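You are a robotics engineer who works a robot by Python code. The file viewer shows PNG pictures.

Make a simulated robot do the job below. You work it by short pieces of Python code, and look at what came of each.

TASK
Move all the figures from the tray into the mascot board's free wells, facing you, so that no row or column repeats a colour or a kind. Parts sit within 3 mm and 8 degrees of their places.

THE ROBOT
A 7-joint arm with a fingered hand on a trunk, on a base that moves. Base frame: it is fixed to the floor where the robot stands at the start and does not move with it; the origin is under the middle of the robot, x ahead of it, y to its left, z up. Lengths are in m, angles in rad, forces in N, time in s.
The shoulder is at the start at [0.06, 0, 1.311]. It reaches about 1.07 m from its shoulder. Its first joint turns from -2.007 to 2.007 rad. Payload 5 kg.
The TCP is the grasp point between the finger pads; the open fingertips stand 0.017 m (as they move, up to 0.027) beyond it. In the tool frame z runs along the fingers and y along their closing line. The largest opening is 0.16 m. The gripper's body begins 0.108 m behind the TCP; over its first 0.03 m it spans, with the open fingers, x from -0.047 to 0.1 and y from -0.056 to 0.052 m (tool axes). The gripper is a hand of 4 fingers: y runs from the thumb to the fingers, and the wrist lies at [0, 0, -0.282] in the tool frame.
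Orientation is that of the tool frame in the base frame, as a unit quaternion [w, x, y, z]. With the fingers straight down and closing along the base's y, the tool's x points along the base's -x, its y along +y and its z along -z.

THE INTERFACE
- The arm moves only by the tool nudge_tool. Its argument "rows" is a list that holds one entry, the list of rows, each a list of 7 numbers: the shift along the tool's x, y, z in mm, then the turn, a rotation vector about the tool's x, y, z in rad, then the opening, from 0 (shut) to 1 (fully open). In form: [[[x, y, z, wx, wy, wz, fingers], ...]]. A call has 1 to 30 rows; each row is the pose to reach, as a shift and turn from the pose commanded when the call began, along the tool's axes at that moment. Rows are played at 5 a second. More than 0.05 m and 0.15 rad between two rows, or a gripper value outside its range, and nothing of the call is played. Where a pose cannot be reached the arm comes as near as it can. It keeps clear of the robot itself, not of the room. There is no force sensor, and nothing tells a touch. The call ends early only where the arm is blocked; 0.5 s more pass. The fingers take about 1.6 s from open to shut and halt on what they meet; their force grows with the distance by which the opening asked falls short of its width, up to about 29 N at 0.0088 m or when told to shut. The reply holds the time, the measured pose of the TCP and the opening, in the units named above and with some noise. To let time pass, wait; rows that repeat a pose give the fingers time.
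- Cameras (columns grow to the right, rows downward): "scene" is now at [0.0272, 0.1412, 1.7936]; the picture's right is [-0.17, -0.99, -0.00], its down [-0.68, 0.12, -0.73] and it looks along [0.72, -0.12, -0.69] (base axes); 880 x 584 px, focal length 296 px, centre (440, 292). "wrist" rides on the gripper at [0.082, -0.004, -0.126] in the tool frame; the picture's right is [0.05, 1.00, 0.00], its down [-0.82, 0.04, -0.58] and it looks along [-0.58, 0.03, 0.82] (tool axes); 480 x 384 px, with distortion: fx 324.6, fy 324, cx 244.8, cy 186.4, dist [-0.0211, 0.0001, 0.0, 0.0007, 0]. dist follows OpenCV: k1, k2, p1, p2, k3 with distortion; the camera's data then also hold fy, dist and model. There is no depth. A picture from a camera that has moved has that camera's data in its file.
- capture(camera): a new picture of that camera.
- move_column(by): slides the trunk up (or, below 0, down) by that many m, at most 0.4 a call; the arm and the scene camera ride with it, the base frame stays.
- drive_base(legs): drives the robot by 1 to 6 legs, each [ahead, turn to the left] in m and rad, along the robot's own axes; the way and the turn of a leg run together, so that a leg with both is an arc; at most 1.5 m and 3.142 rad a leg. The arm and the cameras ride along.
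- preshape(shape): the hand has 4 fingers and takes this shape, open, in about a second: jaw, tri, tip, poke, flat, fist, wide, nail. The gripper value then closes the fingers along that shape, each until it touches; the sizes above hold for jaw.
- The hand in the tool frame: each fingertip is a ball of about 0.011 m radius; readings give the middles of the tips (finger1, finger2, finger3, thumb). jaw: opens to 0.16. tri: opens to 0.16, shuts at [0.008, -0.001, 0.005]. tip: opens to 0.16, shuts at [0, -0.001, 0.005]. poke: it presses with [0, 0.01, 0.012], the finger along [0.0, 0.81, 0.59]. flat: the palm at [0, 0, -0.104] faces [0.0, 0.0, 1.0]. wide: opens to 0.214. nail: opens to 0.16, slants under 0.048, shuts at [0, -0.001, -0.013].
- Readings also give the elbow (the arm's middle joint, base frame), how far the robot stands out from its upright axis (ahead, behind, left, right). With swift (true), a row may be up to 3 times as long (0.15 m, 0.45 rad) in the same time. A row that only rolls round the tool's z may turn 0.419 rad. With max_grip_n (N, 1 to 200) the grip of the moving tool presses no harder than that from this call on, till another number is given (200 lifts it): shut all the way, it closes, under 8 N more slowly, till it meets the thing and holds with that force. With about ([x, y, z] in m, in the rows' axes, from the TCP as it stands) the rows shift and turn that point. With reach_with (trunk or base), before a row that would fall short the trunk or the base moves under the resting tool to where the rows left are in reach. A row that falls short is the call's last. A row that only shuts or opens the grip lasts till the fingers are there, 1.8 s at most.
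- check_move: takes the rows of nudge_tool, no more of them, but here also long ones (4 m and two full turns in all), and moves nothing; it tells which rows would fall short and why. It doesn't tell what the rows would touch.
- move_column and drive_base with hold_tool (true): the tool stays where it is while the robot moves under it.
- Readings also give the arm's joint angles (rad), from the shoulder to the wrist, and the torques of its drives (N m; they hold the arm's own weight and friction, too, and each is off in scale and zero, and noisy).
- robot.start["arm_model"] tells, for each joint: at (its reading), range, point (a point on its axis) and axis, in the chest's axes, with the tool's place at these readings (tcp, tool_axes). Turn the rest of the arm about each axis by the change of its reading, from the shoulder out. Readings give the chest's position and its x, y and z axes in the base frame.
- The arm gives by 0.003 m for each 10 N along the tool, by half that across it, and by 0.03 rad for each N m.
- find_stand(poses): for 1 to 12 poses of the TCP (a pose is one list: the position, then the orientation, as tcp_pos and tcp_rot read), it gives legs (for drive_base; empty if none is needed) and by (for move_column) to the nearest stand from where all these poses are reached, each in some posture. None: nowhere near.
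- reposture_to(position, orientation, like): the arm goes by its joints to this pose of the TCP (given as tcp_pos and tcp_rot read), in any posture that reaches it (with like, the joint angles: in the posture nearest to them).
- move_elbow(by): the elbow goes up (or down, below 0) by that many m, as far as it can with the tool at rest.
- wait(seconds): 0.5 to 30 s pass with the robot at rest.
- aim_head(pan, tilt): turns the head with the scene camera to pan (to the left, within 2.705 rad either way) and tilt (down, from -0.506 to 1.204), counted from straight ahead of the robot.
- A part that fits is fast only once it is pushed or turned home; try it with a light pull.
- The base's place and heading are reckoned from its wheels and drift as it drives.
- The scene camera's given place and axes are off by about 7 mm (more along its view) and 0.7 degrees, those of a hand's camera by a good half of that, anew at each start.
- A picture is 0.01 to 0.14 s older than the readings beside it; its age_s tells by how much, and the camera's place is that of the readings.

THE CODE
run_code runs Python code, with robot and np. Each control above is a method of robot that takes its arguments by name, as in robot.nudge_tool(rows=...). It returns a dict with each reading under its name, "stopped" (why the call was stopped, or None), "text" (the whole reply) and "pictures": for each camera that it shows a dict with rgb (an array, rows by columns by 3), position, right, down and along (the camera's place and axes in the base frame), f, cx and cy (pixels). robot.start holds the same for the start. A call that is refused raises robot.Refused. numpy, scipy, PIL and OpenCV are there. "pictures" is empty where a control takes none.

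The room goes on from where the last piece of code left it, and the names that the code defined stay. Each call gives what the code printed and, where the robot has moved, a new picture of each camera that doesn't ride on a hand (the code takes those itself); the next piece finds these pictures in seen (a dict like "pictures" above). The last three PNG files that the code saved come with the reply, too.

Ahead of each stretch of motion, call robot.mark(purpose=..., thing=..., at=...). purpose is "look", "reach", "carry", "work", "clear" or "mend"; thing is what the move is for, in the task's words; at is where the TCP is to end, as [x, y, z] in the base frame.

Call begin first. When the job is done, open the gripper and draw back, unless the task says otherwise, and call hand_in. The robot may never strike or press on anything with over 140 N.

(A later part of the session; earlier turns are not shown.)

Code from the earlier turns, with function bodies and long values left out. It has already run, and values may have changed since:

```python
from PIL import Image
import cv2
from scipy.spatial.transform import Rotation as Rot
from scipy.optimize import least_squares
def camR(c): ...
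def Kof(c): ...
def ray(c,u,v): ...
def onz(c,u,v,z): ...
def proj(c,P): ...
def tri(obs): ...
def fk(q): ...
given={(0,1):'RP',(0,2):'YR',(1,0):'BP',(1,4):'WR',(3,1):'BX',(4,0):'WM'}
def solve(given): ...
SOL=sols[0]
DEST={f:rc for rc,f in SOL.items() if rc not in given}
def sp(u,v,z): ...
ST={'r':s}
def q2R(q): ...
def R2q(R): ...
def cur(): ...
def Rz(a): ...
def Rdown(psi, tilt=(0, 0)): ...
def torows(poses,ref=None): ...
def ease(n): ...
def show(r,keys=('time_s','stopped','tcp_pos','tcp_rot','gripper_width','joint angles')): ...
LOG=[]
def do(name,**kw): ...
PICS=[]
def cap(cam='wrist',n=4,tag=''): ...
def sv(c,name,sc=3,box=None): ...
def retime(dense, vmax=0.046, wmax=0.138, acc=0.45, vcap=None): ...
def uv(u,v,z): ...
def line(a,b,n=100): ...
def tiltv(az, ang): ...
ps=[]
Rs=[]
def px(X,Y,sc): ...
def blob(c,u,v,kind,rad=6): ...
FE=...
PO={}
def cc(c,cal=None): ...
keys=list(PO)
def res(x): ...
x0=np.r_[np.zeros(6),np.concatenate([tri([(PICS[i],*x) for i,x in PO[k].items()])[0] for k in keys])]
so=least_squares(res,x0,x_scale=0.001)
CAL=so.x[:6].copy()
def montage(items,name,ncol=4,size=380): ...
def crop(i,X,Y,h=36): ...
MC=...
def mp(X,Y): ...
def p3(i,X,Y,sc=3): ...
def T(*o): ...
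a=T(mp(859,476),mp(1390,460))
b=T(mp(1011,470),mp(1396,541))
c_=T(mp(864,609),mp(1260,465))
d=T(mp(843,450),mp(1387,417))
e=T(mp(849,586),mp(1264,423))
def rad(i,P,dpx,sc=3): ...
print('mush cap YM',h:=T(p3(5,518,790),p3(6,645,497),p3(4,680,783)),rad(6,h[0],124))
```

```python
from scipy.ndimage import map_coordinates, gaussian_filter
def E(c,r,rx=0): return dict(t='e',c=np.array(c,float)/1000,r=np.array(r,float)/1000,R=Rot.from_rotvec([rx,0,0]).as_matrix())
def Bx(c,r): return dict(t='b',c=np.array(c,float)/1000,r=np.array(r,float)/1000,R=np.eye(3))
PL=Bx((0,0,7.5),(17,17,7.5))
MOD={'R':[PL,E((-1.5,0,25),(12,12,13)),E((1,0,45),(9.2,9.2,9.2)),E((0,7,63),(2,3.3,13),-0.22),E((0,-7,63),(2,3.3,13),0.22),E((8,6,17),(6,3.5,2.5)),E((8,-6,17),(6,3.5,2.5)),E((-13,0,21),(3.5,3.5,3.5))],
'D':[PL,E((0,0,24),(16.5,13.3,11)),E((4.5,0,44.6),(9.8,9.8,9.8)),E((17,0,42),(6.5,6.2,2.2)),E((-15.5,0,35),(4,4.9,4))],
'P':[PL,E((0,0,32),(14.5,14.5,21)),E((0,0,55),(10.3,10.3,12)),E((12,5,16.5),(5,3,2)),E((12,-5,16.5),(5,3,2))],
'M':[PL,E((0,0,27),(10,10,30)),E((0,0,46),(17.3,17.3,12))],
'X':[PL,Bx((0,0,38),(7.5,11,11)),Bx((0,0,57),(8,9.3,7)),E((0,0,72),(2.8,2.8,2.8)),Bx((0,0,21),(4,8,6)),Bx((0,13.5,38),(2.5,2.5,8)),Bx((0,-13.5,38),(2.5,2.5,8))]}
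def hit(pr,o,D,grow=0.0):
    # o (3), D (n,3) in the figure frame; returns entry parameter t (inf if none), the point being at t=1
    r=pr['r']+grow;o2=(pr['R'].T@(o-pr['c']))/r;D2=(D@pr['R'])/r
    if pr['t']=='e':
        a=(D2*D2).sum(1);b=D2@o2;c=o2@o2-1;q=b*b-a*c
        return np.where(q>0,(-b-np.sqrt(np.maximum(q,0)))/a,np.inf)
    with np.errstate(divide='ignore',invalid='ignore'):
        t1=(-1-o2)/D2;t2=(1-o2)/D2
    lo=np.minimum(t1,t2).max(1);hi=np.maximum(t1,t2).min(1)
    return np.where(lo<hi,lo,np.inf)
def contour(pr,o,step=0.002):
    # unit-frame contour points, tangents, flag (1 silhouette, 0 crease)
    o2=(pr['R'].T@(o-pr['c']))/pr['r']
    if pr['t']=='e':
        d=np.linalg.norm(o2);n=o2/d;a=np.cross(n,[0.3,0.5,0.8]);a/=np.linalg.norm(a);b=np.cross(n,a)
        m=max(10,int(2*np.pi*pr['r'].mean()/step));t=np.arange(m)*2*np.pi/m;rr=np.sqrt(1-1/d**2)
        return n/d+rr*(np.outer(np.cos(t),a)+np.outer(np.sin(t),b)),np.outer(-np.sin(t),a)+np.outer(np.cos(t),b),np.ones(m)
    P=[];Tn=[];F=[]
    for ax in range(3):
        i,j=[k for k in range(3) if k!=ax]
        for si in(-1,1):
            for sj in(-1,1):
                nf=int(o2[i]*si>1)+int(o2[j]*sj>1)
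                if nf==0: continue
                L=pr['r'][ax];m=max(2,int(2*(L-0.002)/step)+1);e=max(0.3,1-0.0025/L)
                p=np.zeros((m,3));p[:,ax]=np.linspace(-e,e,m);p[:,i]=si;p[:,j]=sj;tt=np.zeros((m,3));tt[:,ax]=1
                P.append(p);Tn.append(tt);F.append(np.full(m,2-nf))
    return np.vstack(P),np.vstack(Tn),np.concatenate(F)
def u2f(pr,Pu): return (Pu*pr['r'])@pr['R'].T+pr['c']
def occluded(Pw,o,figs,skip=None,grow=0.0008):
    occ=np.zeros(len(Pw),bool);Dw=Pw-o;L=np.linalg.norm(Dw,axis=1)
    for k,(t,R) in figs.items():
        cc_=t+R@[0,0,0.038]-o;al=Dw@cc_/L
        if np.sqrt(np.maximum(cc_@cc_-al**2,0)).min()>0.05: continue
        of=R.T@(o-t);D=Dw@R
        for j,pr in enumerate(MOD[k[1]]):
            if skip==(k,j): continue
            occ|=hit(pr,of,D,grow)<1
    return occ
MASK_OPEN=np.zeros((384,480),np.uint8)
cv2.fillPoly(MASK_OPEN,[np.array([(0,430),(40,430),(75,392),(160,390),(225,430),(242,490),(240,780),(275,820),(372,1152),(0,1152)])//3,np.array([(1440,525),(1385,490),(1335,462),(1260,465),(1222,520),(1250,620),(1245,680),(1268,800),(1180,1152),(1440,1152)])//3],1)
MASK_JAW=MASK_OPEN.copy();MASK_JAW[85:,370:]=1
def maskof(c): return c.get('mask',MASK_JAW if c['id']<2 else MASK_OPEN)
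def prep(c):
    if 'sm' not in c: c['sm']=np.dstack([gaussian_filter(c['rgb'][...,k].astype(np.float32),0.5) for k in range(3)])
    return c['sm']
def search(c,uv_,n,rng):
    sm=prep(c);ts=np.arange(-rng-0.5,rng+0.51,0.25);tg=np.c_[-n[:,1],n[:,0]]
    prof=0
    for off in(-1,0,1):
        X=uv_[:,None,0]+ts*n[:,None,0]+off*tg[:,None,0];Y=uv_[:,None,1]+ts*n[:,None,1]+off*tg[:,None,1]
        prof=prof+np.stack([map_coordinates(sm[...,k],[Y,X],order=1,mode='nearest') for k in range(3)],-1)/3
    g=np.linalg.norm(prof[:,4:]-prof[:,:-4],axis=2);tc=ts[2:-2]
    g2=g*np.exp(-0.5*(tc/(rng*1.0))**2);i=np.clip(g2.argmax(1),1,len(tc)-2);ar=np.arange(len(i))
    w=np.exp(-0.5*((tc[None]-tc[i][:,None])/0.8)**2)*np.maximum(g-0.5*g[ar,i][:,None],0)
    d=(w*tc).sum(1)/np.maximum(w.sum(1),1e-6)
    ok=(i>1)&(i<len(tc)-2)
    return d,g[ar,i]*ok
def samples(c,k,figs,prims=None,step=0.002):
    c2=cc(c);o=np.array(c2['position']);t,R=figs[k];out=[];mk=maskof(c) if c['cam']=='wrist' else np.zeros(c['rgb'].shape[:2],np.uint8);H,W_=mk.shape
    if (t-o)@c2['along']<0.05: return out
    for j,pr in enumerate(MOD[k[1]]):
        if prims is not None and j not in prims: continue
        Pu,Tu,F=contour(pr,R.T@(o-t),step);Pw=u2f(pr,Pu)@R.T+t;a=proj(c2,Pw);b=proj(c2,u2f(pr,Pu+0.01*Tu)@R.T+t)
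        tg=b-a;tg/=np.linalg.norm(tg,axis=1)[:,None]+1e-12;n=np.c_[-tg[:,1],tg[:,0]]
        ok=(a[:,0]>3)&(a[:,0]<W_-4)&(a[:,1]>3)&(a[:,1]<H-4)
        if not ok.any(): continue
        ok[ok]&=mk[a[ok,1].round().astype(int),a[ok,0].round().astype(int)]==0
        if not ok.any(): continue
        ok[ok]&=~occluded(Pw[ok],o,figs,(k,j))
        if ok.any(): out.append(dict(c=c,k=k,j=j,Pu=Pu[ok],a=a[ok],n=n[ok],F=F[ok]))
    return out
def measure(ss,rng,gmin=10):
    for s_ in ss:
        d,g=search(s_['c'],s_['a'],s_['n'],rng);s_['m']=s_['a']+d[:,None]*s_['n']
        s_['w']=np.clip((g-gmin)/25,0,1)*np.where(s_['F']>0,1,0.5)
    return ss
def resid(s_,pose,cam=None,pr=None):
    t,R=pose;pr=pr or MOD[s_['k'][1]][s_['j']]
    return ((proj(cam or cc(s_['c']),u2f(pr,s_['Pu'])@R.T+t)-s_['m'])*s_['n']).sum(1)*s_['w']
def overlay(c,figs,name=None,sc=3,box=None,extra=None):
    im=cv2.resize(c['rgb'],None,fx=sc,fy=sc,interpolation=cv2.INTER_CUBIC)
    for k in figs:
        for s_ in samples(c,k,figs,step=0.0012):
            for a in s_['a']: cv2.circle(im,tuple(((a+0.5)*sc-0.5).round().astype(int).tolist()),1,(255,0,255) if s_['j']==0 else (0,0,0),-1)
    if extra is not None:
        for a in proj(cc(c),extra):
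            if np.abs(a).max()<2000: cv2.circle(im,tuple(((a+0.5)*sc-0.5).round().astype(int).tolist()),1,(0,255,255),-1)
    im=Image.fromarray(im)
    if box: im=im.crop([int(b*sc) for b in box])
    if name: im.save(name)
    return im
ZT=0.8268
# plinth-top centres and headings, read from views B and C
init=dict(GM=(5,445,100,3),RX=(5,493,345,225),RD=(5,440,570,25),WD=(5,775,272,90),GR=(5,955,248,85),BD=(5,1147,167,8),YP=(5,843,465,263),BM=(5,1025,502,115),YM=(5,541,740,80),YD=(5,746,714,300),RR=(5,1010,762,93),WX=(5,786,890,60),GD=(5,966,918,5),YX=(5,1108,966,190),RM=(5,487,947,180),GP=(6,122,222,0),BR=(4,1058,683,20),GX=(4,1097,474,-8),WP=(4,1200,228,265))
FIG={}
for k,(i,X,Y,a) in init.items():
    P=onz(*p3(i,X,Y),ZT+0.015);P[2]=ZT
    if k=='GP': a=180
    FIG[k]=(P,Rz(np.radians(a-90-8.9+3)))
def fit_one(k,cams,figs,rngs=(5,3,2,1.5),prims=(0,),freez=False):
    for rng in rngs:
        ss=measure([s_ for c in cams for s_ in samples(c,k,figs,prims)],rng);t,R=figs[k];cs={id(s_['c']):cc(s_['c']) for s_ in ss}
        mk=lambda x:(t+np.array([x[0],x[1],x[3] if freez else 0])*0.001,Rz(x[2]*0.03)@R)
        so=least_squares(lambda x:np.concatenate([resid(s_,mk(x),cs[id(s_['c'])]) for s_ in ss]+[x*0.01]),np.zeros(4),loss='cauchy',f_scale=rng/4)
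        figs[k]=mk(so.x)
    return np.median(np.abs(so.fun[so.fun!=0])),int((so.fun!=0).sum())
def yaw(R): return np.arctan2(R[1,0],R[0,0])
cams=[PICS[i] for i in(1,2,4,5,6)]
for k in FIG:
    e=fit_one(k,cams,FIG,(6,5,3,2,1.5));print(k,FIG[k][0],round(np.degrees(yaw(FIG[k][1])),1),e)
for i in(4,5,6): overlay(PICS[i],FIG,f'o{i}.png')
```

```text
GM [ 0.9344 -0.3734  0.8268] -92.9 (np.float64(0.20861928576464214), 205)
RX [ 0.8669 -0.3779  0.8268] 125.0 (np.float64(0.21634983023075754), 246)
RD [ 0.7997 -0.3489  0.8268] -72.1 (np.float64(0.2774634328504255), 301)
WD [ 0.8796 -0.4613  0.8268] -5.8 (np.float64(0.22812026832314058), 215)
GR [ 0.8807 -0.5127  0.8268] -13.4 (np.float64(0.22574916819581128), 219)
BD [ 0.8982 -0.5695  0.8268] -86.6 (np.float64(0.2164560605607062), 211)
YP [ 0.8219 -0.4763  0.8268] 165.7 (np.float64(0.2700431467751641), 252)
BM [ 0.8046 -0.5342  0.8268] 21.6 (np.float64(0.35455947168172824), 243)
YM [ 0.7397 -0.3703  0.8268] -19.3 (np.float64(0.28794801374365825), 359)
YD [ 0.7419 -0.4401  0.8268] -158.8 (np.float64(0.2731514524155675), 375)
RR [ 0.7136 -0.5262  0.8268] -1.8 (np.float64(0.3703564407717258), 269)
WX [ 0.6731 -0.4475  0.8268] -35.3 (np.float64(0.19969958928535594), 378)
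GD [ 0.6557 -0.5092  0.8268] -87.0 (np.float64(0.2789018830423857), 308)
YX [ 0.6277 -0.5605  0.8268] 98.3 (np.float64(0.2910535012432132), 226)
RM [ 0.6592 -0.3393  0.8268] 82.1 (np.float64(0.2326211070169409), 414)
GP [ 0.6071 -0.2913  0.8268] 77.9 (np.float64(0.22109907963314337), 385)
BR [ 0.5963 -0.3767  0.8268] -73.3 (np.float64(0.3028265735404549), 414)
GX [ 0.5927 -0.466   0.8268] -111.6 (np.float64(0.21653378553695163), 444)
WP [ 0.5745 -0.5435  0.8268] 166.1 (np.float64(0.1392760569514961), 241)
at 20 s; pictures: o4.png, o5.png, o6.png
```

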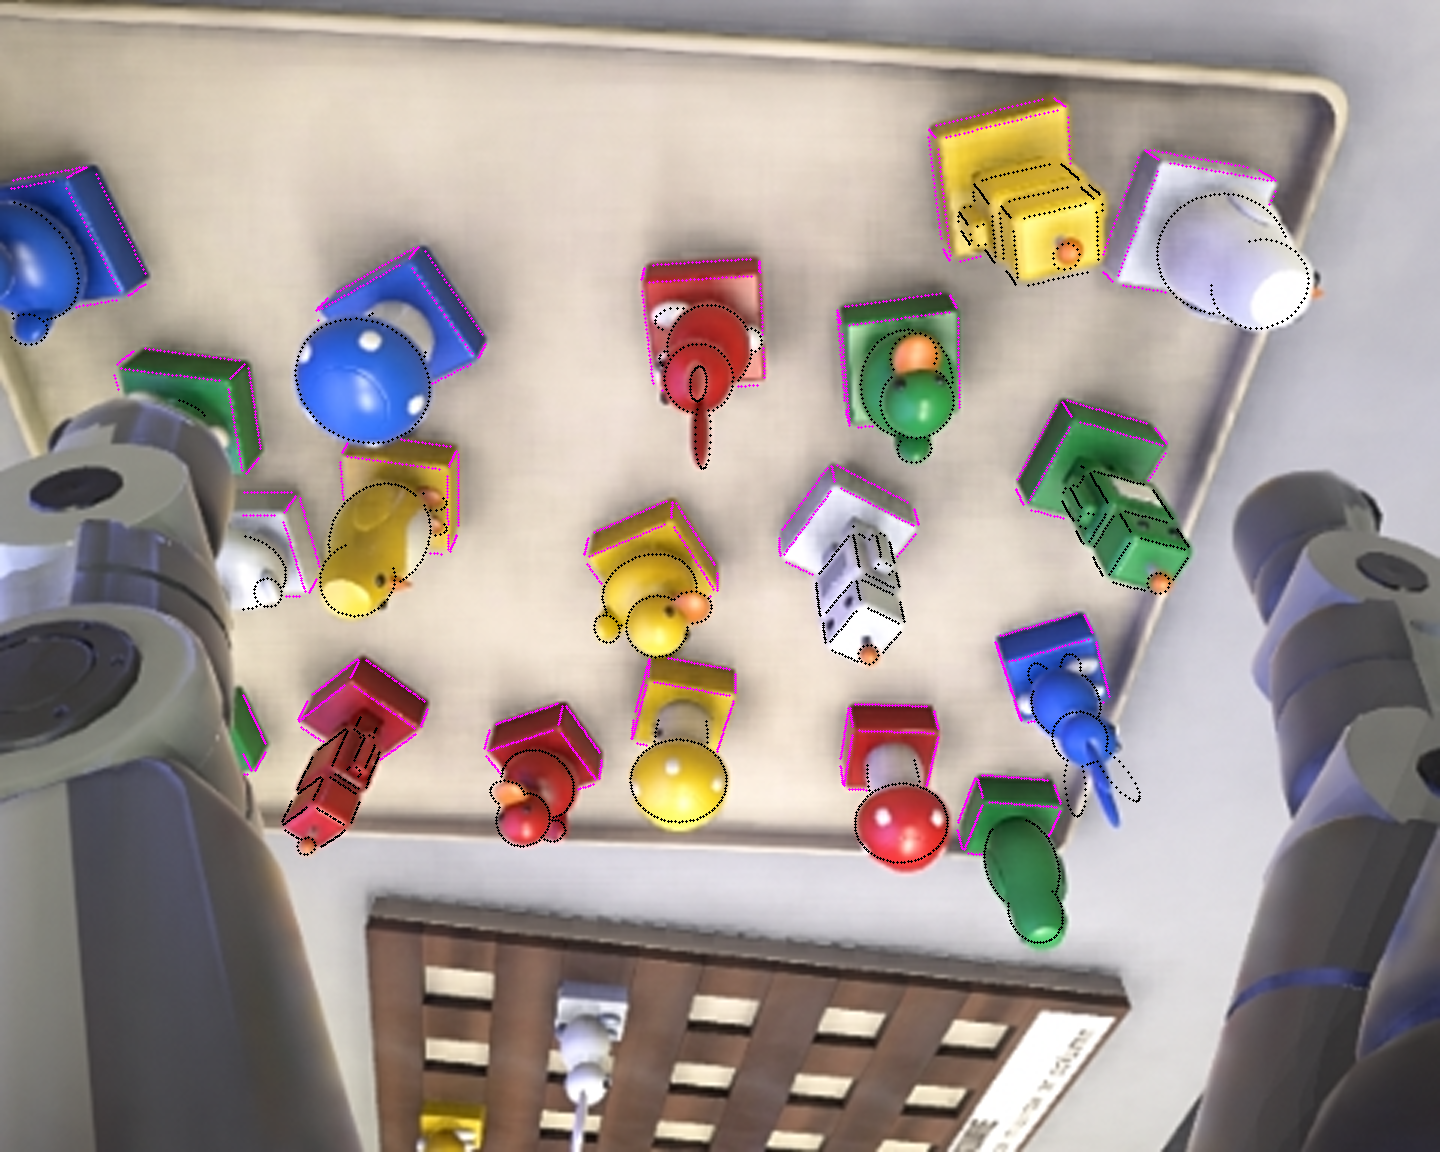

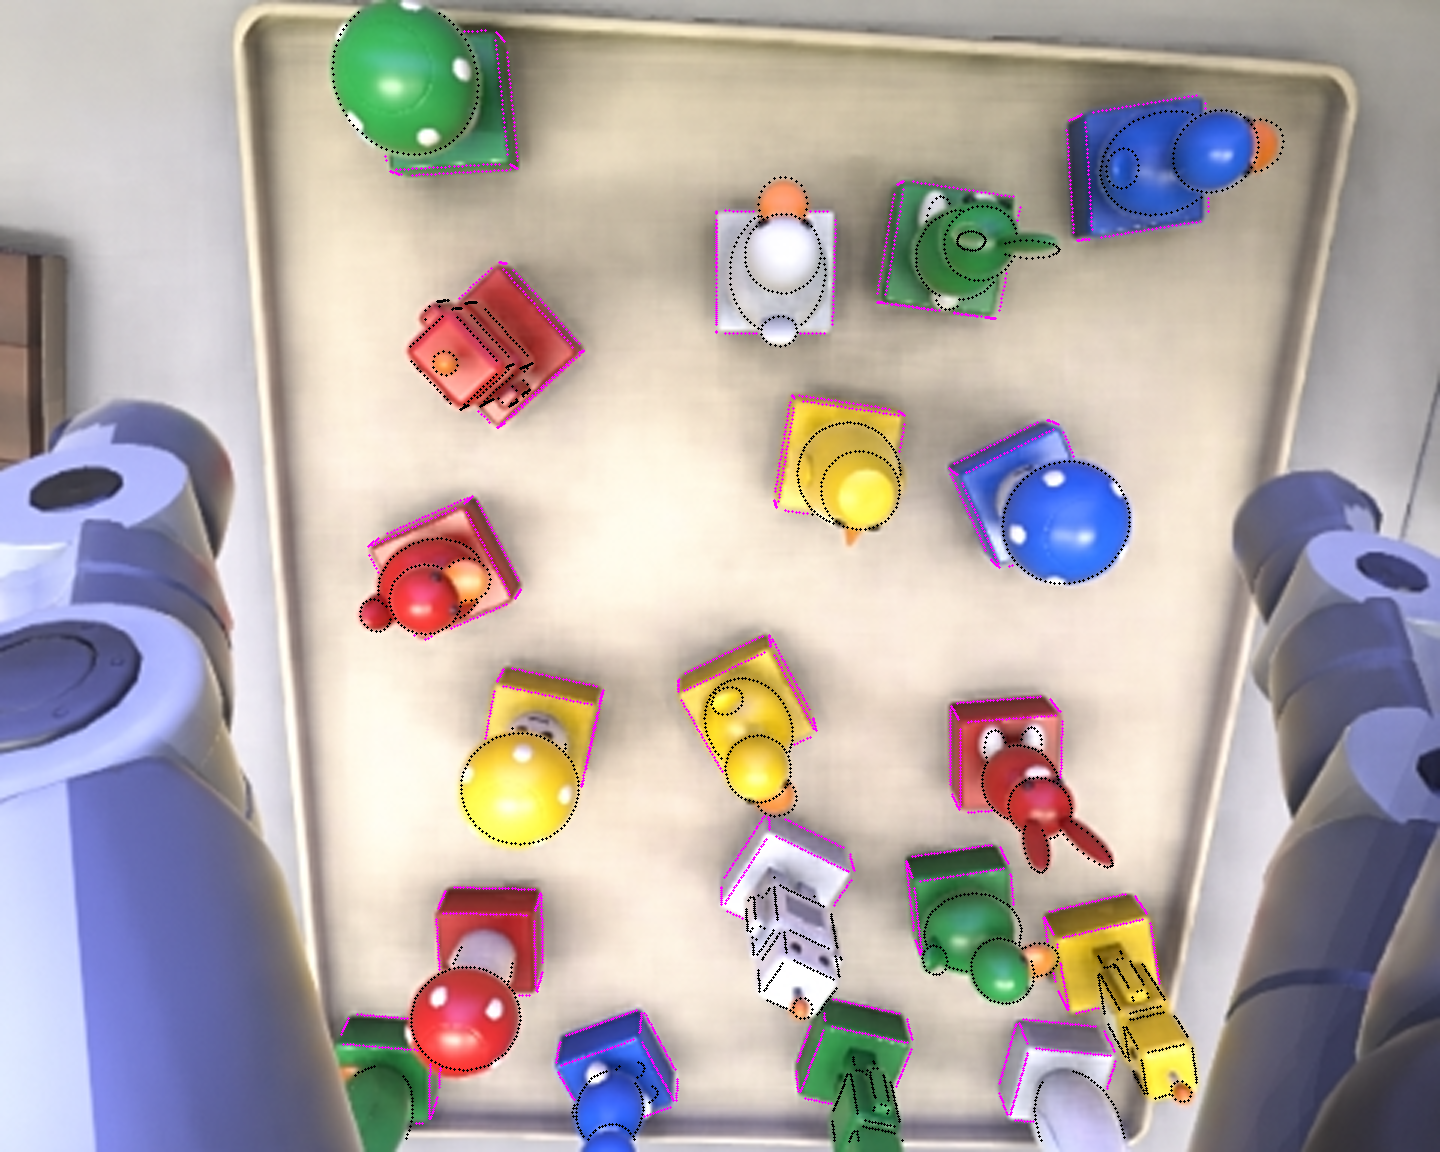

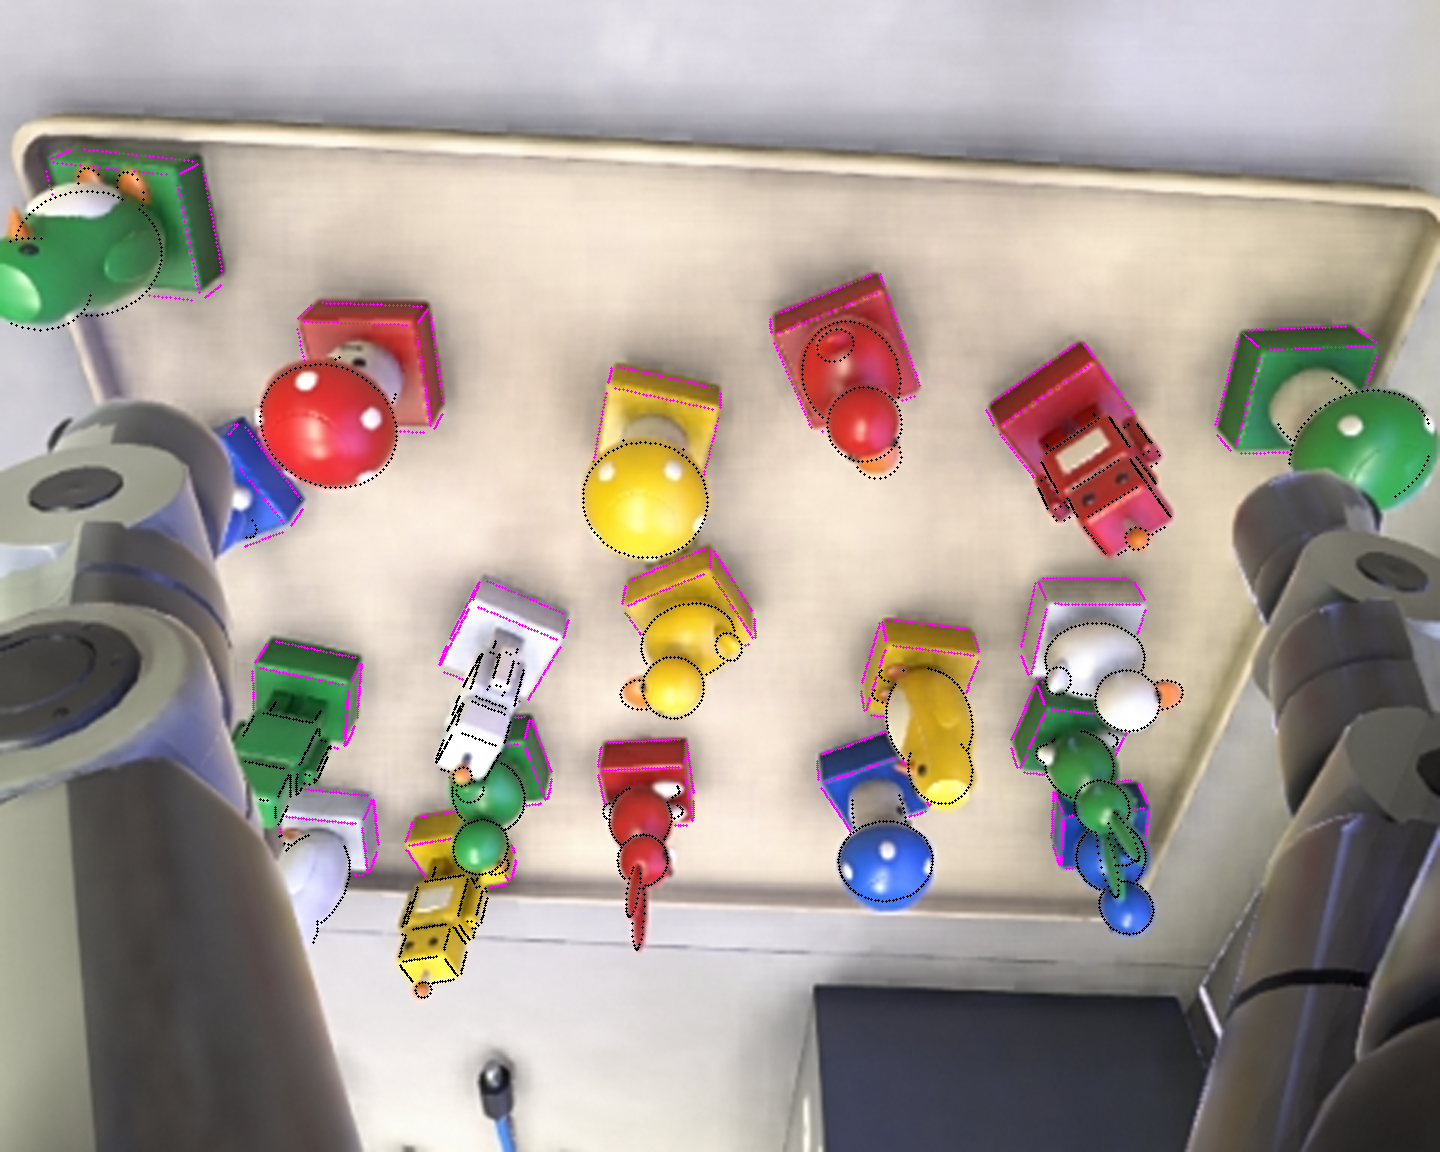

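```python
import time
from scipy.sparse import lil_matrix
FIG['BR']=(FIG['BR'][0],Rz(-np.pi/2)@FIG['BR'][1])
def percam(c,x6):
    d=cc(c,x6);return d
def joint(cams,figs,rng=1.5,camnoise=(0.0003,0.001)):
    global CAL,ZT
    ks=list(figs);ss=measure([s_ for k in ks for c in cams for s_ in samples(c,k,figs,(0,))],rng)
    ci={c['id']:i for i,c in enumerate(cams)};n0=9+6*len(cams);N=n0+3*len(ks)
    def unpack(x):
        cal=CAL+x[:6]*0.001;pr=dict(PL);pr['r']=PL['r']+np.array([x[6],x[6],x[7]])*0.001;pr['c']=np.array([0,0,pr['r'][2]])
        cs=[cc(c,cal+x[9+6*i:15+6*i]*0.001) for i,c in enumerate(cams)]
        ps={k:(figs[k][0]+np.array([x[n0+3*j],x[n0+3*j+1],x[8]])*0.001,Rz(x[n0+3*j+2]*0.03)@figs[k][1]) for j,k in enumerate(ks)}
        return cal,pr,cs,ps
    def f(x):
        cal,pr,cs,ps=unpack(x)
        pri=[(x[9+6*i:15+6*i]*0.001/np.repeat(camnoise,3))*(0.2 if c['id']<2 else 1) for i,c in enumerate(cams)]
        return np.concatenate([resid(s_,ps[s_['k']],cs[ci[s_['c']['id']]],pr) for s_ in ss]+[p*0.4 for p in pri]+[cal/[.004,.004,.004,.007,.007,.007]*0.4])
    M=len(f(np.zeros(N)));S=lil_matrix((M,N),dtype=int);o=0
    for s_ in ss:
        n=len(s_['w']);i=ci[s_['c']['id']];j=ks.index(s_['k'])
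        S[o:o+n,:9]=1;S[o:o+n,9+6*i:15+6*i]=1;S[o:o+n,n0+3*j:n0+3*j+3]=1;o+=n
    for i in range(len(cams)): S[o:o+6,9+6*i:15+6*i]=1;o+=6
    S[o:o+6,:6]=1
    so=least_squares(f,np.zeros(N),jac_sparsity=S,loss='soft_l1',f_scale=0.4,max_nfev=15,tr_options=dict(atol=1e-10,btol=1e-10))
    cal,pr,cs,ps=unpack(so.x);CAL=cal;PL.update(pr);figs.update(ps);ZT=ps[ks[0]][0][2]
    print('cal',CAL,'plinth',PL['r']*2,'ZT',ZT,'med',np.median(np.abs(so.fun[so.fun!=0])));print(so.x[9:n0].reshape(-1,6))
t0=time.time()
for it in range(3): joint(cams,FIG)
print(time.time()-t0)
```

```text
cal [-0.0012 -0.0002  0.0021  0.0052  0.0029 -0.0075] plinth [0.0334 0.0334 0.0149] ZT 0.8245871123055796 med 0.12638291961540682
[[ 0.3981  0.3288 -0.5391 -0.7477  1.1802  1.1697]
 [-0.0347  0.0752 -0.1538  0.0803 -0.4293  0.2331]
 [-0.0104  0.0358  0.0713  0.0854 -0.3493  0.2689]
 [ 0.0562  0.0399 -0.1521  0.317   0.7197  0.2479]
 [-0.0326 -0.1927  0.3729 -0.3763  0.1509 -1.8267]]
cal [-0.0012  0.0003  0.002   0.006   0.0026 -0.0077] plinth [0.0333 0.0333 0.0148] ZT 0.8248832841719236 med 0.1266003362894197
[[ 0.4529  0.2308 -0.3699 -0.5241  1.0891  1.02  ]
 [-0.0238  0.0564 -0.1412  0.4065 -0.5713  0.2449]
 [-0.0321  0.082   0.0339  0.2293  0.0328  0.2475]
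 [ 0.0703  0.0479 -0.1543  0.2485  1.0257  0.3247]
 [-0.0368 -0.2441  0.4896 -1.0604 -0.2535 -2.5814]]
cal [-0.0012  0.0003  0.002   0.006   0.0026 -0.0076] plinth [0.0333 0.0333 0.0148] ZT 0.8248419219396926 med 0.12907833434048716
[[ 0.6385  0.1616 -0.3031 -0.6247  0.6609  0.7533]
 [-0.0259  0.0548 -0.1328  0.3384 -0.6303  0.2671]
 [-0.0417  0.0943  0.0246  0.3201  0.0055  0.2506]
 [ 0.0805  0.0498 -0.1584  0.269   1.1008  0.3119]
 [-0.0409 -0.2631  0.5143 -1.1975 -0.1932 -2.6029]]
3.259398937225342
at 20 s; pictures: none, as the robot has not moved
```

```python
wc=[c for c in PICS if c['cam']=='wrist']
CAMp=np.mean([q2R(c['st']['tcp_rot']).T@(c['position']-np.array(c['st']['tcp_pos'])) for c in wc],0)
CAMR=Rot.from_matrix([q2R(c['st']['tcp_rot']).T@camR(c) for c in wc]).mean().as_matrix();print(CAMp,CAMR)
def toolcam(c):
    d=dict(c);d['position']=CAMp;d['right'],d['down'],d['along']=CAMR.T;return cc(d)
tc=toolcam(PICS[6])
def onx(X,Y,x,sc=3):
    o,d=ray(tc,*px(X,Y,sc));return o+d*(x-o[0])/d[0]
for nm,(X,Y) in dict(t_d=(75,487),t_m=(30,688),f_d=(1392,572),f_m=(1455,775)).items(): print(nm,onx(X,Y,0.012),onx(X,Y,0.014))
print(proj(tc,[[0.0005,-0.0922,0.0043],[0,0.0906,0.0059]])*3+1)
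# board
BO=dict(x=0.7762,y=-0.0259,yaw=-0.274,pitch=0.068,w=0.037,z=0.838,d=0.008)
def wellc(r,c,B=None):
    B=B or BO;return np.r_[np.array([B['x'],B['y']])+Rz(B['yaw'])[:2,:2]@np.array([(2-r),(2-c)])*B['pitch'],B['z']]
for nm,i,X,Y,sc in (('44',0,235,55,2),('43',0,173,128,2),('34',0,78,45,2),('44',1,283,485,2),('34',1,210,464,2),('44',4,975,1036,3),('34',4,850,1026,3),('04',4,459,985,3)):
    print(nm,onz(*p3(i,X,Y,sc),0.835),wellc(int(nm[0]),int(nm[1])))
print(T(p3(4,1128,1000),p3(2,349,557,2),p3(1,368,472,2),p3(0,364,92,2)))
sv(PICS[4],'w.png',6,(115,290,385,384))
```

```text
[ 0.082  -0.0046 -0.1254] [[ 0.0516 -0.8155 -0.5764]
 [ 0.9987  0.0425  0.0293]
 [ 0.0006 -0.5772  0.8166]]
t_d [ 0.012  -0.0876 -0.0165] [ 0.014  -0.0852 -0.0197]
t_m [ 0.012  -0.0714 -0.0537] [ 0.014  -0.0695 -0.0558]
f_d [ 0.012   0.0843 -0.0207] [ 0.014   0.0817 -0.0238]
f_m [ 0.012   0.0704 -0.057 ] [ 0.014   0.0682 -0.0589]
[[ 144.6427  480.7022]
 [1306.2507  538.1034]]
44 [ 0.6145 -0.1248  0.835 ] [ 0.6085 -0.12    0.838 ]
43 [ 0.6327 -0.0607  0.835 ] [ 0.6269 -0.0546  0.838 ]
34 [ 0.6984 -0.0775  0.835 ] [ 0.6739 -0.1384  0.838 ]
44 [ 0.616  -0.1185  0.835 ] [ 0.6085 -0.12    0.838 ]
34 [ 0.6814 -0.1368  0.835 ] [ 0.6739 -0.1384  0.838 ]
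44 [ 0.6132 -0.1147  0.835 ] [ 0.6085 -0.12    0.838 ]
34 [ 0.6801 -0.1315  0.835 ] [ 0.6739 -0.1384  0.838 ]
04 [ 0.8776 -0.1885  0.835 ] [ 0.8703 -0.1936  0.838 ]
(array([ 0.5364, -0.1491,  0.8377]), np.float64(2.5))
at 20 s; pictures: w.png
```

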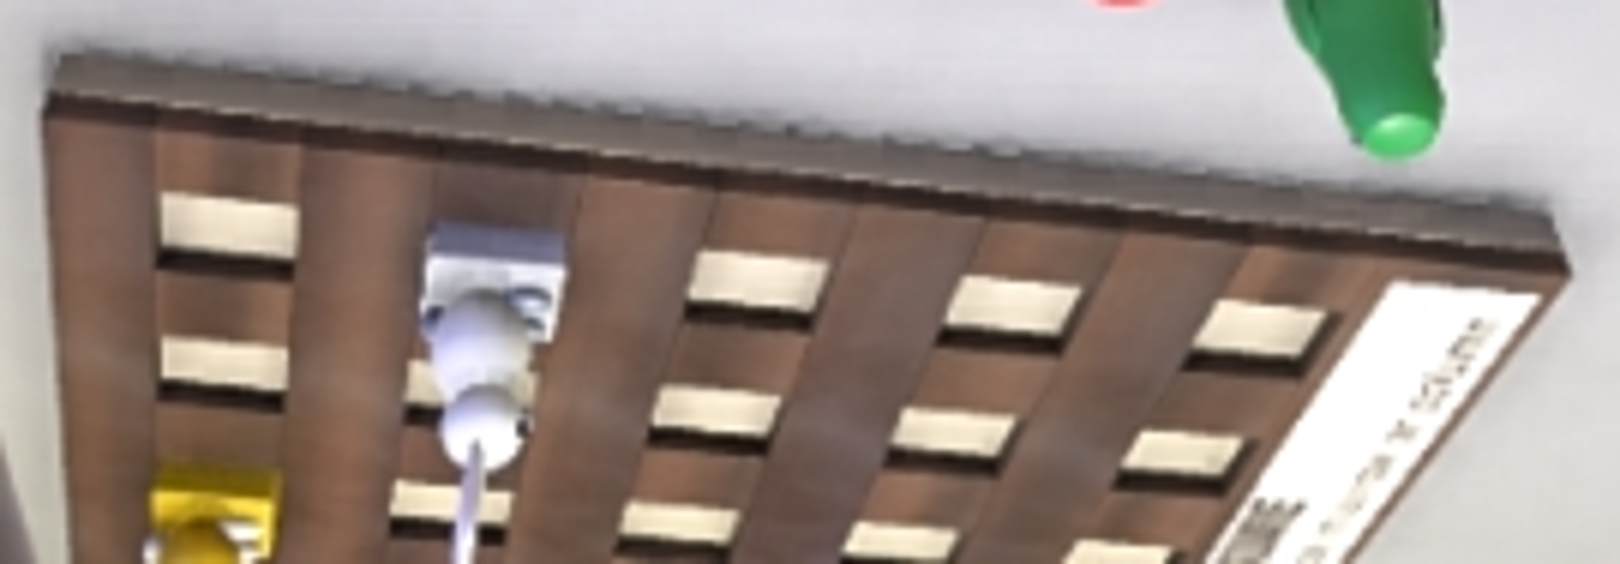

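```python
BO.update(x=0.7825,y=-0.0225,z=0.836,d=0.006,w=0.036)
BKEYS=['x','y','yaw','pitch','w','z','d'];BSC=np.array([.001,.001,.005,.0005,.001,.001,.001])
def bpts(B,D):
    # D rows: r,c,a,b,level (a,b in half widths)
    loc=np.c_[(2-D[:,0])*B['pitch']+D[:,2]*B['w']/2,(2-D[:,1])*B['pitch']+D[:,3]*B['w']/2,-D[:,4]*B['d']]
    return loc@Rz(B['yaw']).T+[B['x'],B['y'],B['z']]
OCC=dict(given)
def bsamples(c,figs,B=None,cells=None,n=9):
    B=B or BO;c2=cc(c);o=np.array(c2['position']);D=[];D2=[];F=[]
    for r in range(5):
        for q in range(5):
            if (r,q) in OCC or (cells and (r,q) not in cells): continue
            ol=Rz(B['yaw']).T@(o-wellc(r,q,B));sh=ol[:2]/ol[2]*B['d']/(B['w']/2)
            for ax in(0,1):
                for sg in(-1,1):
                    wall=ol[ax]*sg<B['w']/2
                    for e in np.linspace(-0.85,0.85,n):
                        ab=np.zeros(2);ab[ax]=sg;ab[1-ax]=e;ab2=ab.copy();ab2[1-ax]+=0.01
                        if wall and abs((ab+sh)[1-ax])>0.88: continue
                        if not wall and abs((ab-sh)[1-ax])>0.88: continue
                        D.append([r,q,*ab,int(wall)]);D2.append([r,q,*ab2,int(wall)]);F.append(1)
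    if not D: return None
    D=np.array(D,float);Pw=bpts(B,D);a=proj(c2,Pw);tg=proj(c2,bpts(B,np.array(D2,float)))-a;tg/=np.linalg.norm(tg,axis=1)[:,None];nn=np.c_[-tg[:,1],tg[:,0]]
    mk=maskof(c) if c['cam']=='wrist' else np.zeros(c['rgb'].shape[:2],np.uint8);H,W_=mk.shape
    ok=(a[:,0]>3)&(a[:,0]<W_-4)&(a[:,1]>3)&(a[:,1]<H-4)&((Pw-o)@c2['along']>0.03)
    if not ok.any(): return None
    ok[ok]&=mk[a[ok,1].round().astype(int),a[ok,0].round().astype(int)]==0
    if not ok.any(): return None
    ok[ok]&=~occluded(Pw[ok],o,figs,grow=0.002)
    if ok.sum()<3: return None
    return dict(c=c,D=D[ok],a=a[ok],n=nn[ok],F=np.ones(ok.sum()))
def bres(s_,B,cam=None): return ((proj(cam or cc(s_['c']),bpts(B,s_['D']))-s_['m'])*s_['n']).sum(1)*s_['w']
def seat(rc,B=None):
    B=B or BO;return (wellc(*rc,B)-[0,0,B['d']],Rz(B['yaw']+np.pi))
def fit_board(cams,figs,rngs=(4,3,2,1.5),free=BKEYS,B=None,pri=0.02):
    B=dict(B or BO)
    for rng in rngs:
        ss=measure([s_ for s_ in (bsamples(c,figs,B) for c in cams) if s_],rng,20);cs=[cc(s_['c']) for s_ in ss]
        mk=lambda x:{**B,**{k:B[k]+x[i]*BSC[BKEYS.index(k)] for i,k in enumerate(free)}}
        so=least_squares(lambda x:np.concatenate([bres(s_,mk(x),c2) for s_,c2 in zip(ss,cs)]+[x*pri]),np.zeros(len(free)),loss='cauchy',f_scale=rng/4)
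        B=mk(so.x)
    return B,np.median(np.abs(so.fun[so.fun!=0])),len(so.fun)
def allfigs(): return {**{f:seat(rc) for rc,f in OCC.items()},**FIG}
BO,e,n=fit_board([PICS[i] for i in(1,2,4)],allfigs());print(BO,e,n)
print(fit_board([PICS[0]],allfigs(),free=['x','y','yaw','w','d']))
s_=bsamples(PICS[4],allfigs());overlay(PICS[4],allfigs(),'w.png',6,(115,290,385,384),bpts(BO,s_['D']))
```

```text
{'x': np.float64(0.781774710982641), 'y': np.float64(-0.028148177450571833), 'yaw': np.float64(-0.2746621337537892), 'pitch': np.float64(0.06772111594350264), 'w': np.float64(0.0351344655772054), 'z': np.float64(0.8411960884883478), 'd': np.float64(0.006540592308713486)} 0.07508669361926196 573
({'x': np.float64(0.7812863305683475), 'y': np.float64(-0.03336948682864978), 'yaw': np.float64(-0.28189701153894176), 'pitch': np.float64(0.06772111594350264), 'w': np.float64(0.03468898840194746), 'z': np.float64(0.8411960884883478), 'd': np.float64(0.005735589631790953)}, np.float64(0.047001320917781794), 172)
at 20 s; pictures: w.png
```

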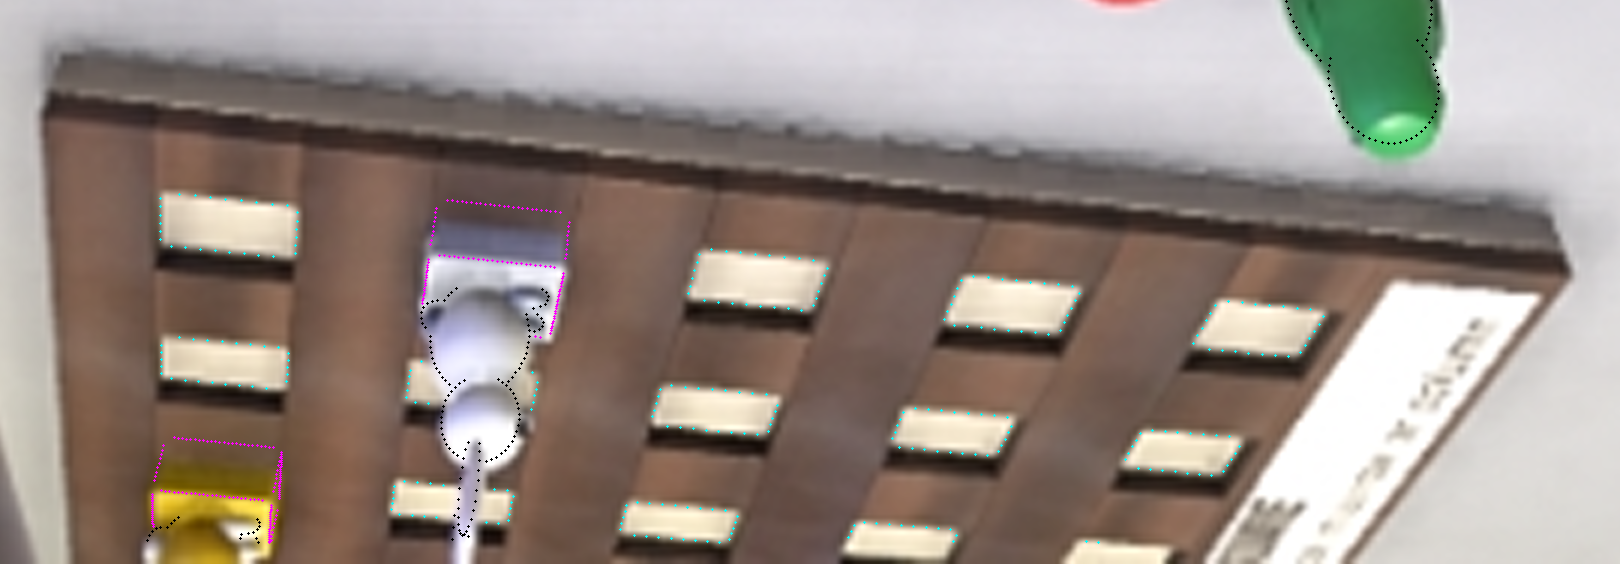

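```python
def tcp_of(c):
    R=camR(c)@CAMR.T;return np.array(c['position'])-R@CAMp,R
nud=[l for l in LOG if l[0]=='nudge_tool'][1:]
p,R=tcp_of(PICS[2])
for l,i in zip(nud,(4,5,6)):
    row=np.array(l[1]['rows'][0][-1]);p=p+R@row[:3]/1000;R=R@Rot.from_rotvec(row[3:6]).as_matrix()
    pm,Rm=tcp_of(PICS[i]);print((pm-p)*1000,Rot.from_matrix(Rm@R.T).as_rotvec()*1000,'| reading',(np.array(l[2]['tcp_pos'])-p)*1000,Rot.from_matrix(q2R(l[2]['tcp_rot'])@R.T).as_rotvec()*1000, l[2]['chest position'])
    st=l[2];a=fk(np.array(st['joint angles']));Cx=np.array(st['chest axes']).T;print('   fk',(Cx@a[0]+st['chest position']-pm)*1000)
print(PICS[6]['position'],PICS[6]['right'])
# refine the body parts
def refine_kind(kind,js,cams,figs,rng=2):
    for j in js:
        pr0=MOD[kind][j]
        for rg in (rng,1.5):
            ss=measure([s_ for k in figs if k[1]==kind for c in cams for s_ in samples(c,k,figs,(j,),0.0015)],rg);cs=[cc(s_['c']) for s_ in ss]
            mk=lambda x:{**pr0,'c':pr0['c']+np.array([x[0],0,x[1]])*0.001,'r':pr0['r']+x[2:5]*0.001}
            so=least_squares(lambda x:np.concatenate([resid(s_,figs[s_['k']],c2,mk(x)) for s_,c2 in zip(ss,cs)]+[x*0.3]),np.zeros(5),loss='cauchy',f_scale=0.4)
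            pr0.update(mk(so.x))
        print(kind,j,pr0['c']*1000,pr0['r']*1000)
for kind in MOD:
    for pr in MOD[kind][1:]:
        if pr['c'][2]>0.03: pr['c'][2]+=0.001
for kind,js in dict(R=(1,2,3,4),D=(1,2,3,4),P=(1,2),M=(2,),X=(1,2,3)).items(): refine_kind(kind,js,cams,FIG)
```

```text
[-0.486  -0.1087  1.0743] [4.6996 3.6324 0.7658] | reading [-0.1982 -1.6021  0.086 ] [3.4062 2.9058 2.2725] [0.1273, -0.1058, 1.2109]
   fk [ 1.357   1.2055 -1.3029]
[-0.2669  0.0097  0.199 ] [-1.7348  0.0089  0.4753] | reading [-0.3981 -0.361   0.3534] [-3.2005 -1.1622 -0.0557] [0.1273, -0.1056, 1.2107]
   fk [ 0.9041  1.0117 -0.0356]
[ 0.8706 -1.0233  0.0621] [-0.111  -0.5625 -3.8495] | reading [ 0.9638 -2.1191 -0.7494] [-1.6816  0.1393 -0.7675] [0.1268, -0.1068, 1.2111]
   fk [ 0.1135 -0.0911 -0.0516]
[ 0.7807 -0.2321  1.1059] [ 0.9943 -0.107  -0.0015]
R 1 [-1.1325  0.     26.959 ] [11.743  12.3348 15.1897]
R 2 [ 1.9026  0.     46.6091] [9.4561 9.8999 8.3827]
R 3 [ 0.8176  7.     64.3271] [ 2.3216  3.8779 12.8572]
R 4 [ 1.0366 -7.     65.0052] [ 2.0064  4.0356 12.2277]
D 1 [-1.2143  0.     24.2638] [15.7453 14.3594 12.5982]
D 2 [ 3.6628  0.     45.1108] [ 9.4616  9.3597 10.6624]
D 3 [15.4664  0.     43.3259] [6.7301 6.0974 0.2717]
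D 4 [-15.5943   0.      34.9893] [3.8643 5.0267 4.773 ]
P 1 [ 0.6611  0.     33.0119] [14.268  14.5452 24.5938]
P 2 [ 0.1665  0.     57.2458] [10.4198 10.4705 13.1665]
M 2 [ 0.2987  0.     48.372 ] [17.5647 17.4452 13.0567]
X 1 [-0.2473  0.     39.1463] [ 7.5696 11.382  11.7411]
X 2 [ 0.0747  0.     57.9504] [7.6778 9.7184 6.9854]
X 3 [-0.0658  0.     73.53  ] [2.9745 2.7952 2.4817]
at 20 s; pictures: none, as the robot has not moved
```

```python
MOD['D'][3]['r'][2]=0.0022
for kind in MOD:
    for pr in MOD[kind][1:]:
        if abs(pr['c'][0])<0.0005: pr['c'][0]=0
EXTRA={'P':[E((11,0,57.5),(5,2,2)),E((7,0,33),(9,9,14))],'R':[E((9.5,0,44.5),(2.5,3.5,2.5))]}
def sdf_fig(kind,P):
    d=np.full(len(P),1.0)
    for pr in MOD[kind]+EXTRA.get(kind,[]):
        q=(P-pr['c'])@pr['R']
        if pr['t']=='b':
            e=np.abs(q)-pr['r'];x=np.linalg.norm(np.maximum(e,0),axis=1)+np.minimum(e.max(1),0)
        else:
            r2=pr['r']**2;t=np.maximum(np.linalg.norm(q*pr['r'],axis=1)-r2.max(),0)
            for it in range(6):
                w=(q*pr['r'])**2/(t[:,None]+r2)**2;f=w.sum(1);df=(w/(t[:,None]+r2)).sum(1)+1e-12
                t=np.maximum(t+(np.sqrt(f)-1)*f/df,0)
            x=np.linalg.norm(q-q*r2/(t[:,None]+r2),axis=1)
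        d=np.minimum(d,x)
    return d
GX_=np.arange(-0.06,0.0601,0.002);GZ_=np.arange(-0.02,0.1201,0.002)
SDF={k:sdf_fig(k,np.stack(np.meshgrid(GX_,GX_,GZ_,indexing='ij'),-1).reshape(-1,3)).reshape(len(GX_),len(GX_),len(GZ_)) for k in MOD}
def dist(k,pose,S):
    q=(S[:,:3]-pose[0])@pose[1];m=(np.abs(q[:,0])<0.06)&(np.abs(q[:,1])<0.06)&(q[:,2]<0.12)&(q[:,2]>-0.02)
    if not m.any(): return 0.03
    q=q[m];return min(0.03,float((map_coordinates(SDF[k[1]],[(q[:,0]+0.06)/0.002,(q[:,1]+0.06)/0.002,(q[:,2]+0.02)/0.002],order=1)-S[m,3]).min()))
def chain(pts,n=5):
    pts=np.array(pts,float);return np.vstack([np.linspace(a,b,n,endpoint=False) for a,b in zip(pts[:-1],pts[1:])])
def hand(w):
    h=w/2
    f=chain([(0,h+0.010,0.006,0.011),(0,h+0.015,-0.021,0.013),(0,max(h+0.026,0.045),-0.057,0.014),(0,0.045,-0.105,0.014)])
    t=chain([(0,-h-0.012,0.004,0.011),(0,-h-0.017,-0.021,0.014),(0,-max(h+0.03,0.05),-0.057,0.016),(0,-0.045,-0.105,0.016)])
    i=[chain([(sx*0.03,0.125,-0.0135,0.0125),(sx*0.03,0.045,-0.105,0.014)],14) for sx in(-1,1)]
    return np.vstack([f,t]+i)
def place(S,p,R): return np.c_[S[:,:3]@R.T+p,S[:,3]]
PINCH=np.array([0,-0.001,0.005])
def Rx(a): return Rot.from_rotvec([a,0,0]).as_matrix()
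def Ry(a): return Rot.from_rotvec([0,a,0]).as_matrix()
# kind: list of (camera azimuth in the figure frame, pinch point mm, width mm, extra cost)
GR={'X':[(0,(0,0,59),19.4,0),(180,(0,0,59),19.4,0),(90,(0,0,57),15.4,0),(-90,(0,0,57),15.4,0)],
'P':[(a,(0,0,55),20.8,0 if a%180==0 else 0.5) for a in(0,180,25,-25,155,205)],
'D':[(a,(3.7,0,45),19.2,0 if a%180==0 else 0.7) for a in(0,180,20,-20,160,200)],
'R':[(a,(1.6,0,46),19.2,0) for a in(50,-50,130,-130)],
'M':[(a,(0,0,45.5),35,0 if a%90==0 else 0.2) for a in range(0,360,45)]}
def grip(g):
    # tool pose in the figure frame; tx>0 lifts the spare fingers
    R=Rdown(np.radians(g['a']))@Rx(-np.radians(g['tx']))@Ry(np.radians(g['ty']));return np.array(g['p'])/1000-R@PINCH,R
def comp(A,B): return A[0]+A[1]@B[0],A[1]@B[1]
def inv(A): return -A[1].T@A[0],A[1].T
CHp=np.array(ST['r']['chest position']);CHR=np.array(ST['r']['chest axes']).T;SH=CHp+CHR@[0.06,0,0]
def reach(T_): return np.linalg.norm(T_[0]-0.2817*T_[1][:,2]-SH)
def relyaw(T_):
    w=T_[0]-0.2817*T_[1][:,2]-SH;a=yaw(T_[1])-np.arctan2(w[1],w[0]);return (a+1.75)%(2*np.pi)-1.75
print(Rdown(0)@Rx(-0.2)@[0,1,0])
t0=time.time();CAND={}
BF={f:seat(rc) for rc,f in SOL.items()};names=list(FIG)
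def sweep(T_,w,ww):
    return np.vstack([place(hand(ww),T_[0]-T_[1][:,2]*d,T_[1]) for d in(0,0.01,0.02,0.03,0.045)]+[place(hand(w),T_[0]+[0,0,d],T_[1]) for d in(0.01,0.02,0.03,0.045)])
def cands(k):
    out=[]
    for a,p_,w,c0 in GR[k[1]]:
        for tx in (0,7,13,-7):
            for ty in (0,8,-8,15,-15,22,-22):
                g=dict(a=a,p=p_,w=w/1000,tx=tx,ty=ty);G=grip(g);A=comp(FIG[k],G);B=comp(BF[k],G)
                if max(reach((X[0]+[0,0,dz],X[1])) for X in(A,B) for dz in(0,0.11))>0.762: continue
                ya,yb=relyaw(A),relyaw(B)
                if not(-1.35<ya<4.0 and -1.35<yb<4.0): continue
                Sa=sweep(A,g['w'],g['w']+0.014);Sb=sweep(B,g['w'],g['w']+0.012)
                g.update(A=A,B=B,ya=ya,yb=yb,c0=c0+abs(tx)*(0.12 if k[1] in 'XP' else 0.06)+abs(ty)*0.04,
                  ca={j:d for j in FIG if j!=k and (d:=dist(j,FIG[j],Sa))<0.012},cb={j:d for j in BF if j!=k and (d:=dist(j,BF[j],Sb))<0.012})
                out.append(g)
    return out
for k in names: CAND[k]=cands(k)
print({k:len(v) for k,v in CAND.items()},time.time()-t0)
def plan(left,pose,y,beam=150,first=None):
    states=[(0,tuple(),pose,y,[])]
    for step in range(len(left)):
        new={}
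        for cost,done,p_,y_,seq in states:
            rem=set(left)-set(done)
            for k in rem:
                if first and step==0 and k!=first: continue
                best=[]
                for g in CAND[k]:
                    cl=min([0.012]+[d for j,d in g['ca'].items() if j in rem]+[d for j,d in g['cb'].items() if j not in rem])
                    if cl<0.003: continue
                    t1=max(np.linalg.norm(g['A'][0]-p_)/0.23,abs(g['ya']-y_)/0.69);t2=max(np.linalg.norm(g['A'][0]-g['B'][0])/0.23,abs(g['ya']-g['yb'])/0.69)
                    best.append((0.5*(t1+t2)+g['c0']+max(0,0.009-cl)*400,cl,g))
                best.sort(key=lambda b:b[0])
                for c_,cl,g in best[:2]:
                    key=(frozenset(done+(k,)),k,g['a']);v=cost+c_-BASEC[k]
                    if key not in new or new[key][0]>v: new[key]=(v,done+(k,),g['B'][0],g['yb'],seq+[(k,g,cl)])
        states=sorted(new.values(),key=lambda x:x[0])[:beam]
    return states[0]
BASEC={k:min(g['c0']+0.5*(np.linalg.norm(g['A'][0]-g['B'][0])/0.23+max(np.linalg.norm(g['A'][0]-g['B'][0])/0.23,abs(g['ya']-g['yb'])/0.69)) for g in CAND[k]) for k in names}
def showplan(pl):
    print(pl[0])
    for k,g,cl in pl[4]: print(k,DEST[k],'a',g['a'],'tx',g['tx'],'ty',g['ty'],'yaw %.2f %.2f'%(g['ya'],g['yb']),'reach %.3f %.3f'%(reach(g['A']),reach(g['B'])),'clear %.1f'%(cl*1000))
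PLAN=plan(names,cur()[0],relyaw(cur()),100);showplan(PLAN);print(time.time()-t0)
```

```text
[ 0.     -0.9801  0.1987]
{'GM': 50, 'RX': 57, 'RD': 155, 'WD': 70, 'GR': 17, 'BD': 9, 'YP': 105, 'BM': 64, 'YM': 117, 'YD': 119, 'RR': 53, 'WX': 37, 'GD': 59, 'YX': 79, 'RM': 156, 'GP': 122, 'BR': 86, 'GX': 71, 'WP': 143} 4.794653654098511
-0.8153001174290075
BM (0, 4) a 0 tx 0 ty 0 yaw 0.92 2.95 reach 0.744 0.699 clear 12.0
BD (4, 2) a 180 tx 13 ty -15 yaw 2.07 -0.65 reach 0.753 0.587 clear 12.0
YX (2, 0) a 180 tx 0 ty 0 yaw -0.65 -0.63 reach 0.619 0.680 clear 12.0
RR (3, 0) a -50 tx 0 ty 0 yaw -0.27 1.58 reach 0.665 0.628 clear 12.0
GD (0, 0) a 180 tx 0 ty 8 yaw 2.33 -0.56 reach 0.638 0.757 clear 9.5
GR (4, 1) a 50 tx 7 ty 8 yaw 1.18 3.40 reach 0.753 0.578 clear 12.0
GX (1, 2) a 180 tx 0 ty 0 yaw 1.87 -0.40 reach 0.532 0.672 clear 12.0
RX (4, 4) a 180 tx 0 ty 0 yaw -0.61 -0.30 reach 0.729 0.435 clear 12.0
WP (3, 2) a 180 tx 0 ty 0 yaw 0.56 -0.50 reach 0.571 0.550 clear 12.0
RM (2, 2) a 180 tx 0 ty 0 yaw -1.29 -0.45 reach 0.523 0.611 clear 12.0
WX (0, 3) a 0 tx 0 ty 0 yaw -0.05 2.86 reach 0.586 0.714 clear 12.0
GM (3, 3) a 270 tx 0 ty -8 yaw 3.42 1.12 reach 0.754 0.540 clear 11.7
GP (2, 4) a 0 tx 0 ty 0 yaw 1.73 2.91 reach 0.458 0.566 clear 10.8
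YP (4, 3) a 0 tx 0 ty 0 yaw 3.38 2.70 reach 0.728 0.460 clear 12.0
BR (2, 3) a -50 tx 7 ty 0 yaw 3.15 1.95 reach 0.483 0.553 clear 9.8
YD (3, 4) a 180 tx 0 ty 0 yaw 0.89 -0.26 reach 0.640 0.497 clear 10.6
YM (1, 1) a 45 tx 0 ty 0 yaw 0.85 3.43 reach 0.610 0.702 clear 10.5
RD (1, 3) a 180 tx 0 ty 0 yaw 2.22 -0.31 reach 0.660 0.646 clear 8.5
WD (2, 1) a 0 tx 0 ty 8 yaw 0.36 2.63 reach 0.741 0.676 clear 10.4
10.643367052078247
at 20 s; pictures: none, as the robot has not moved
```

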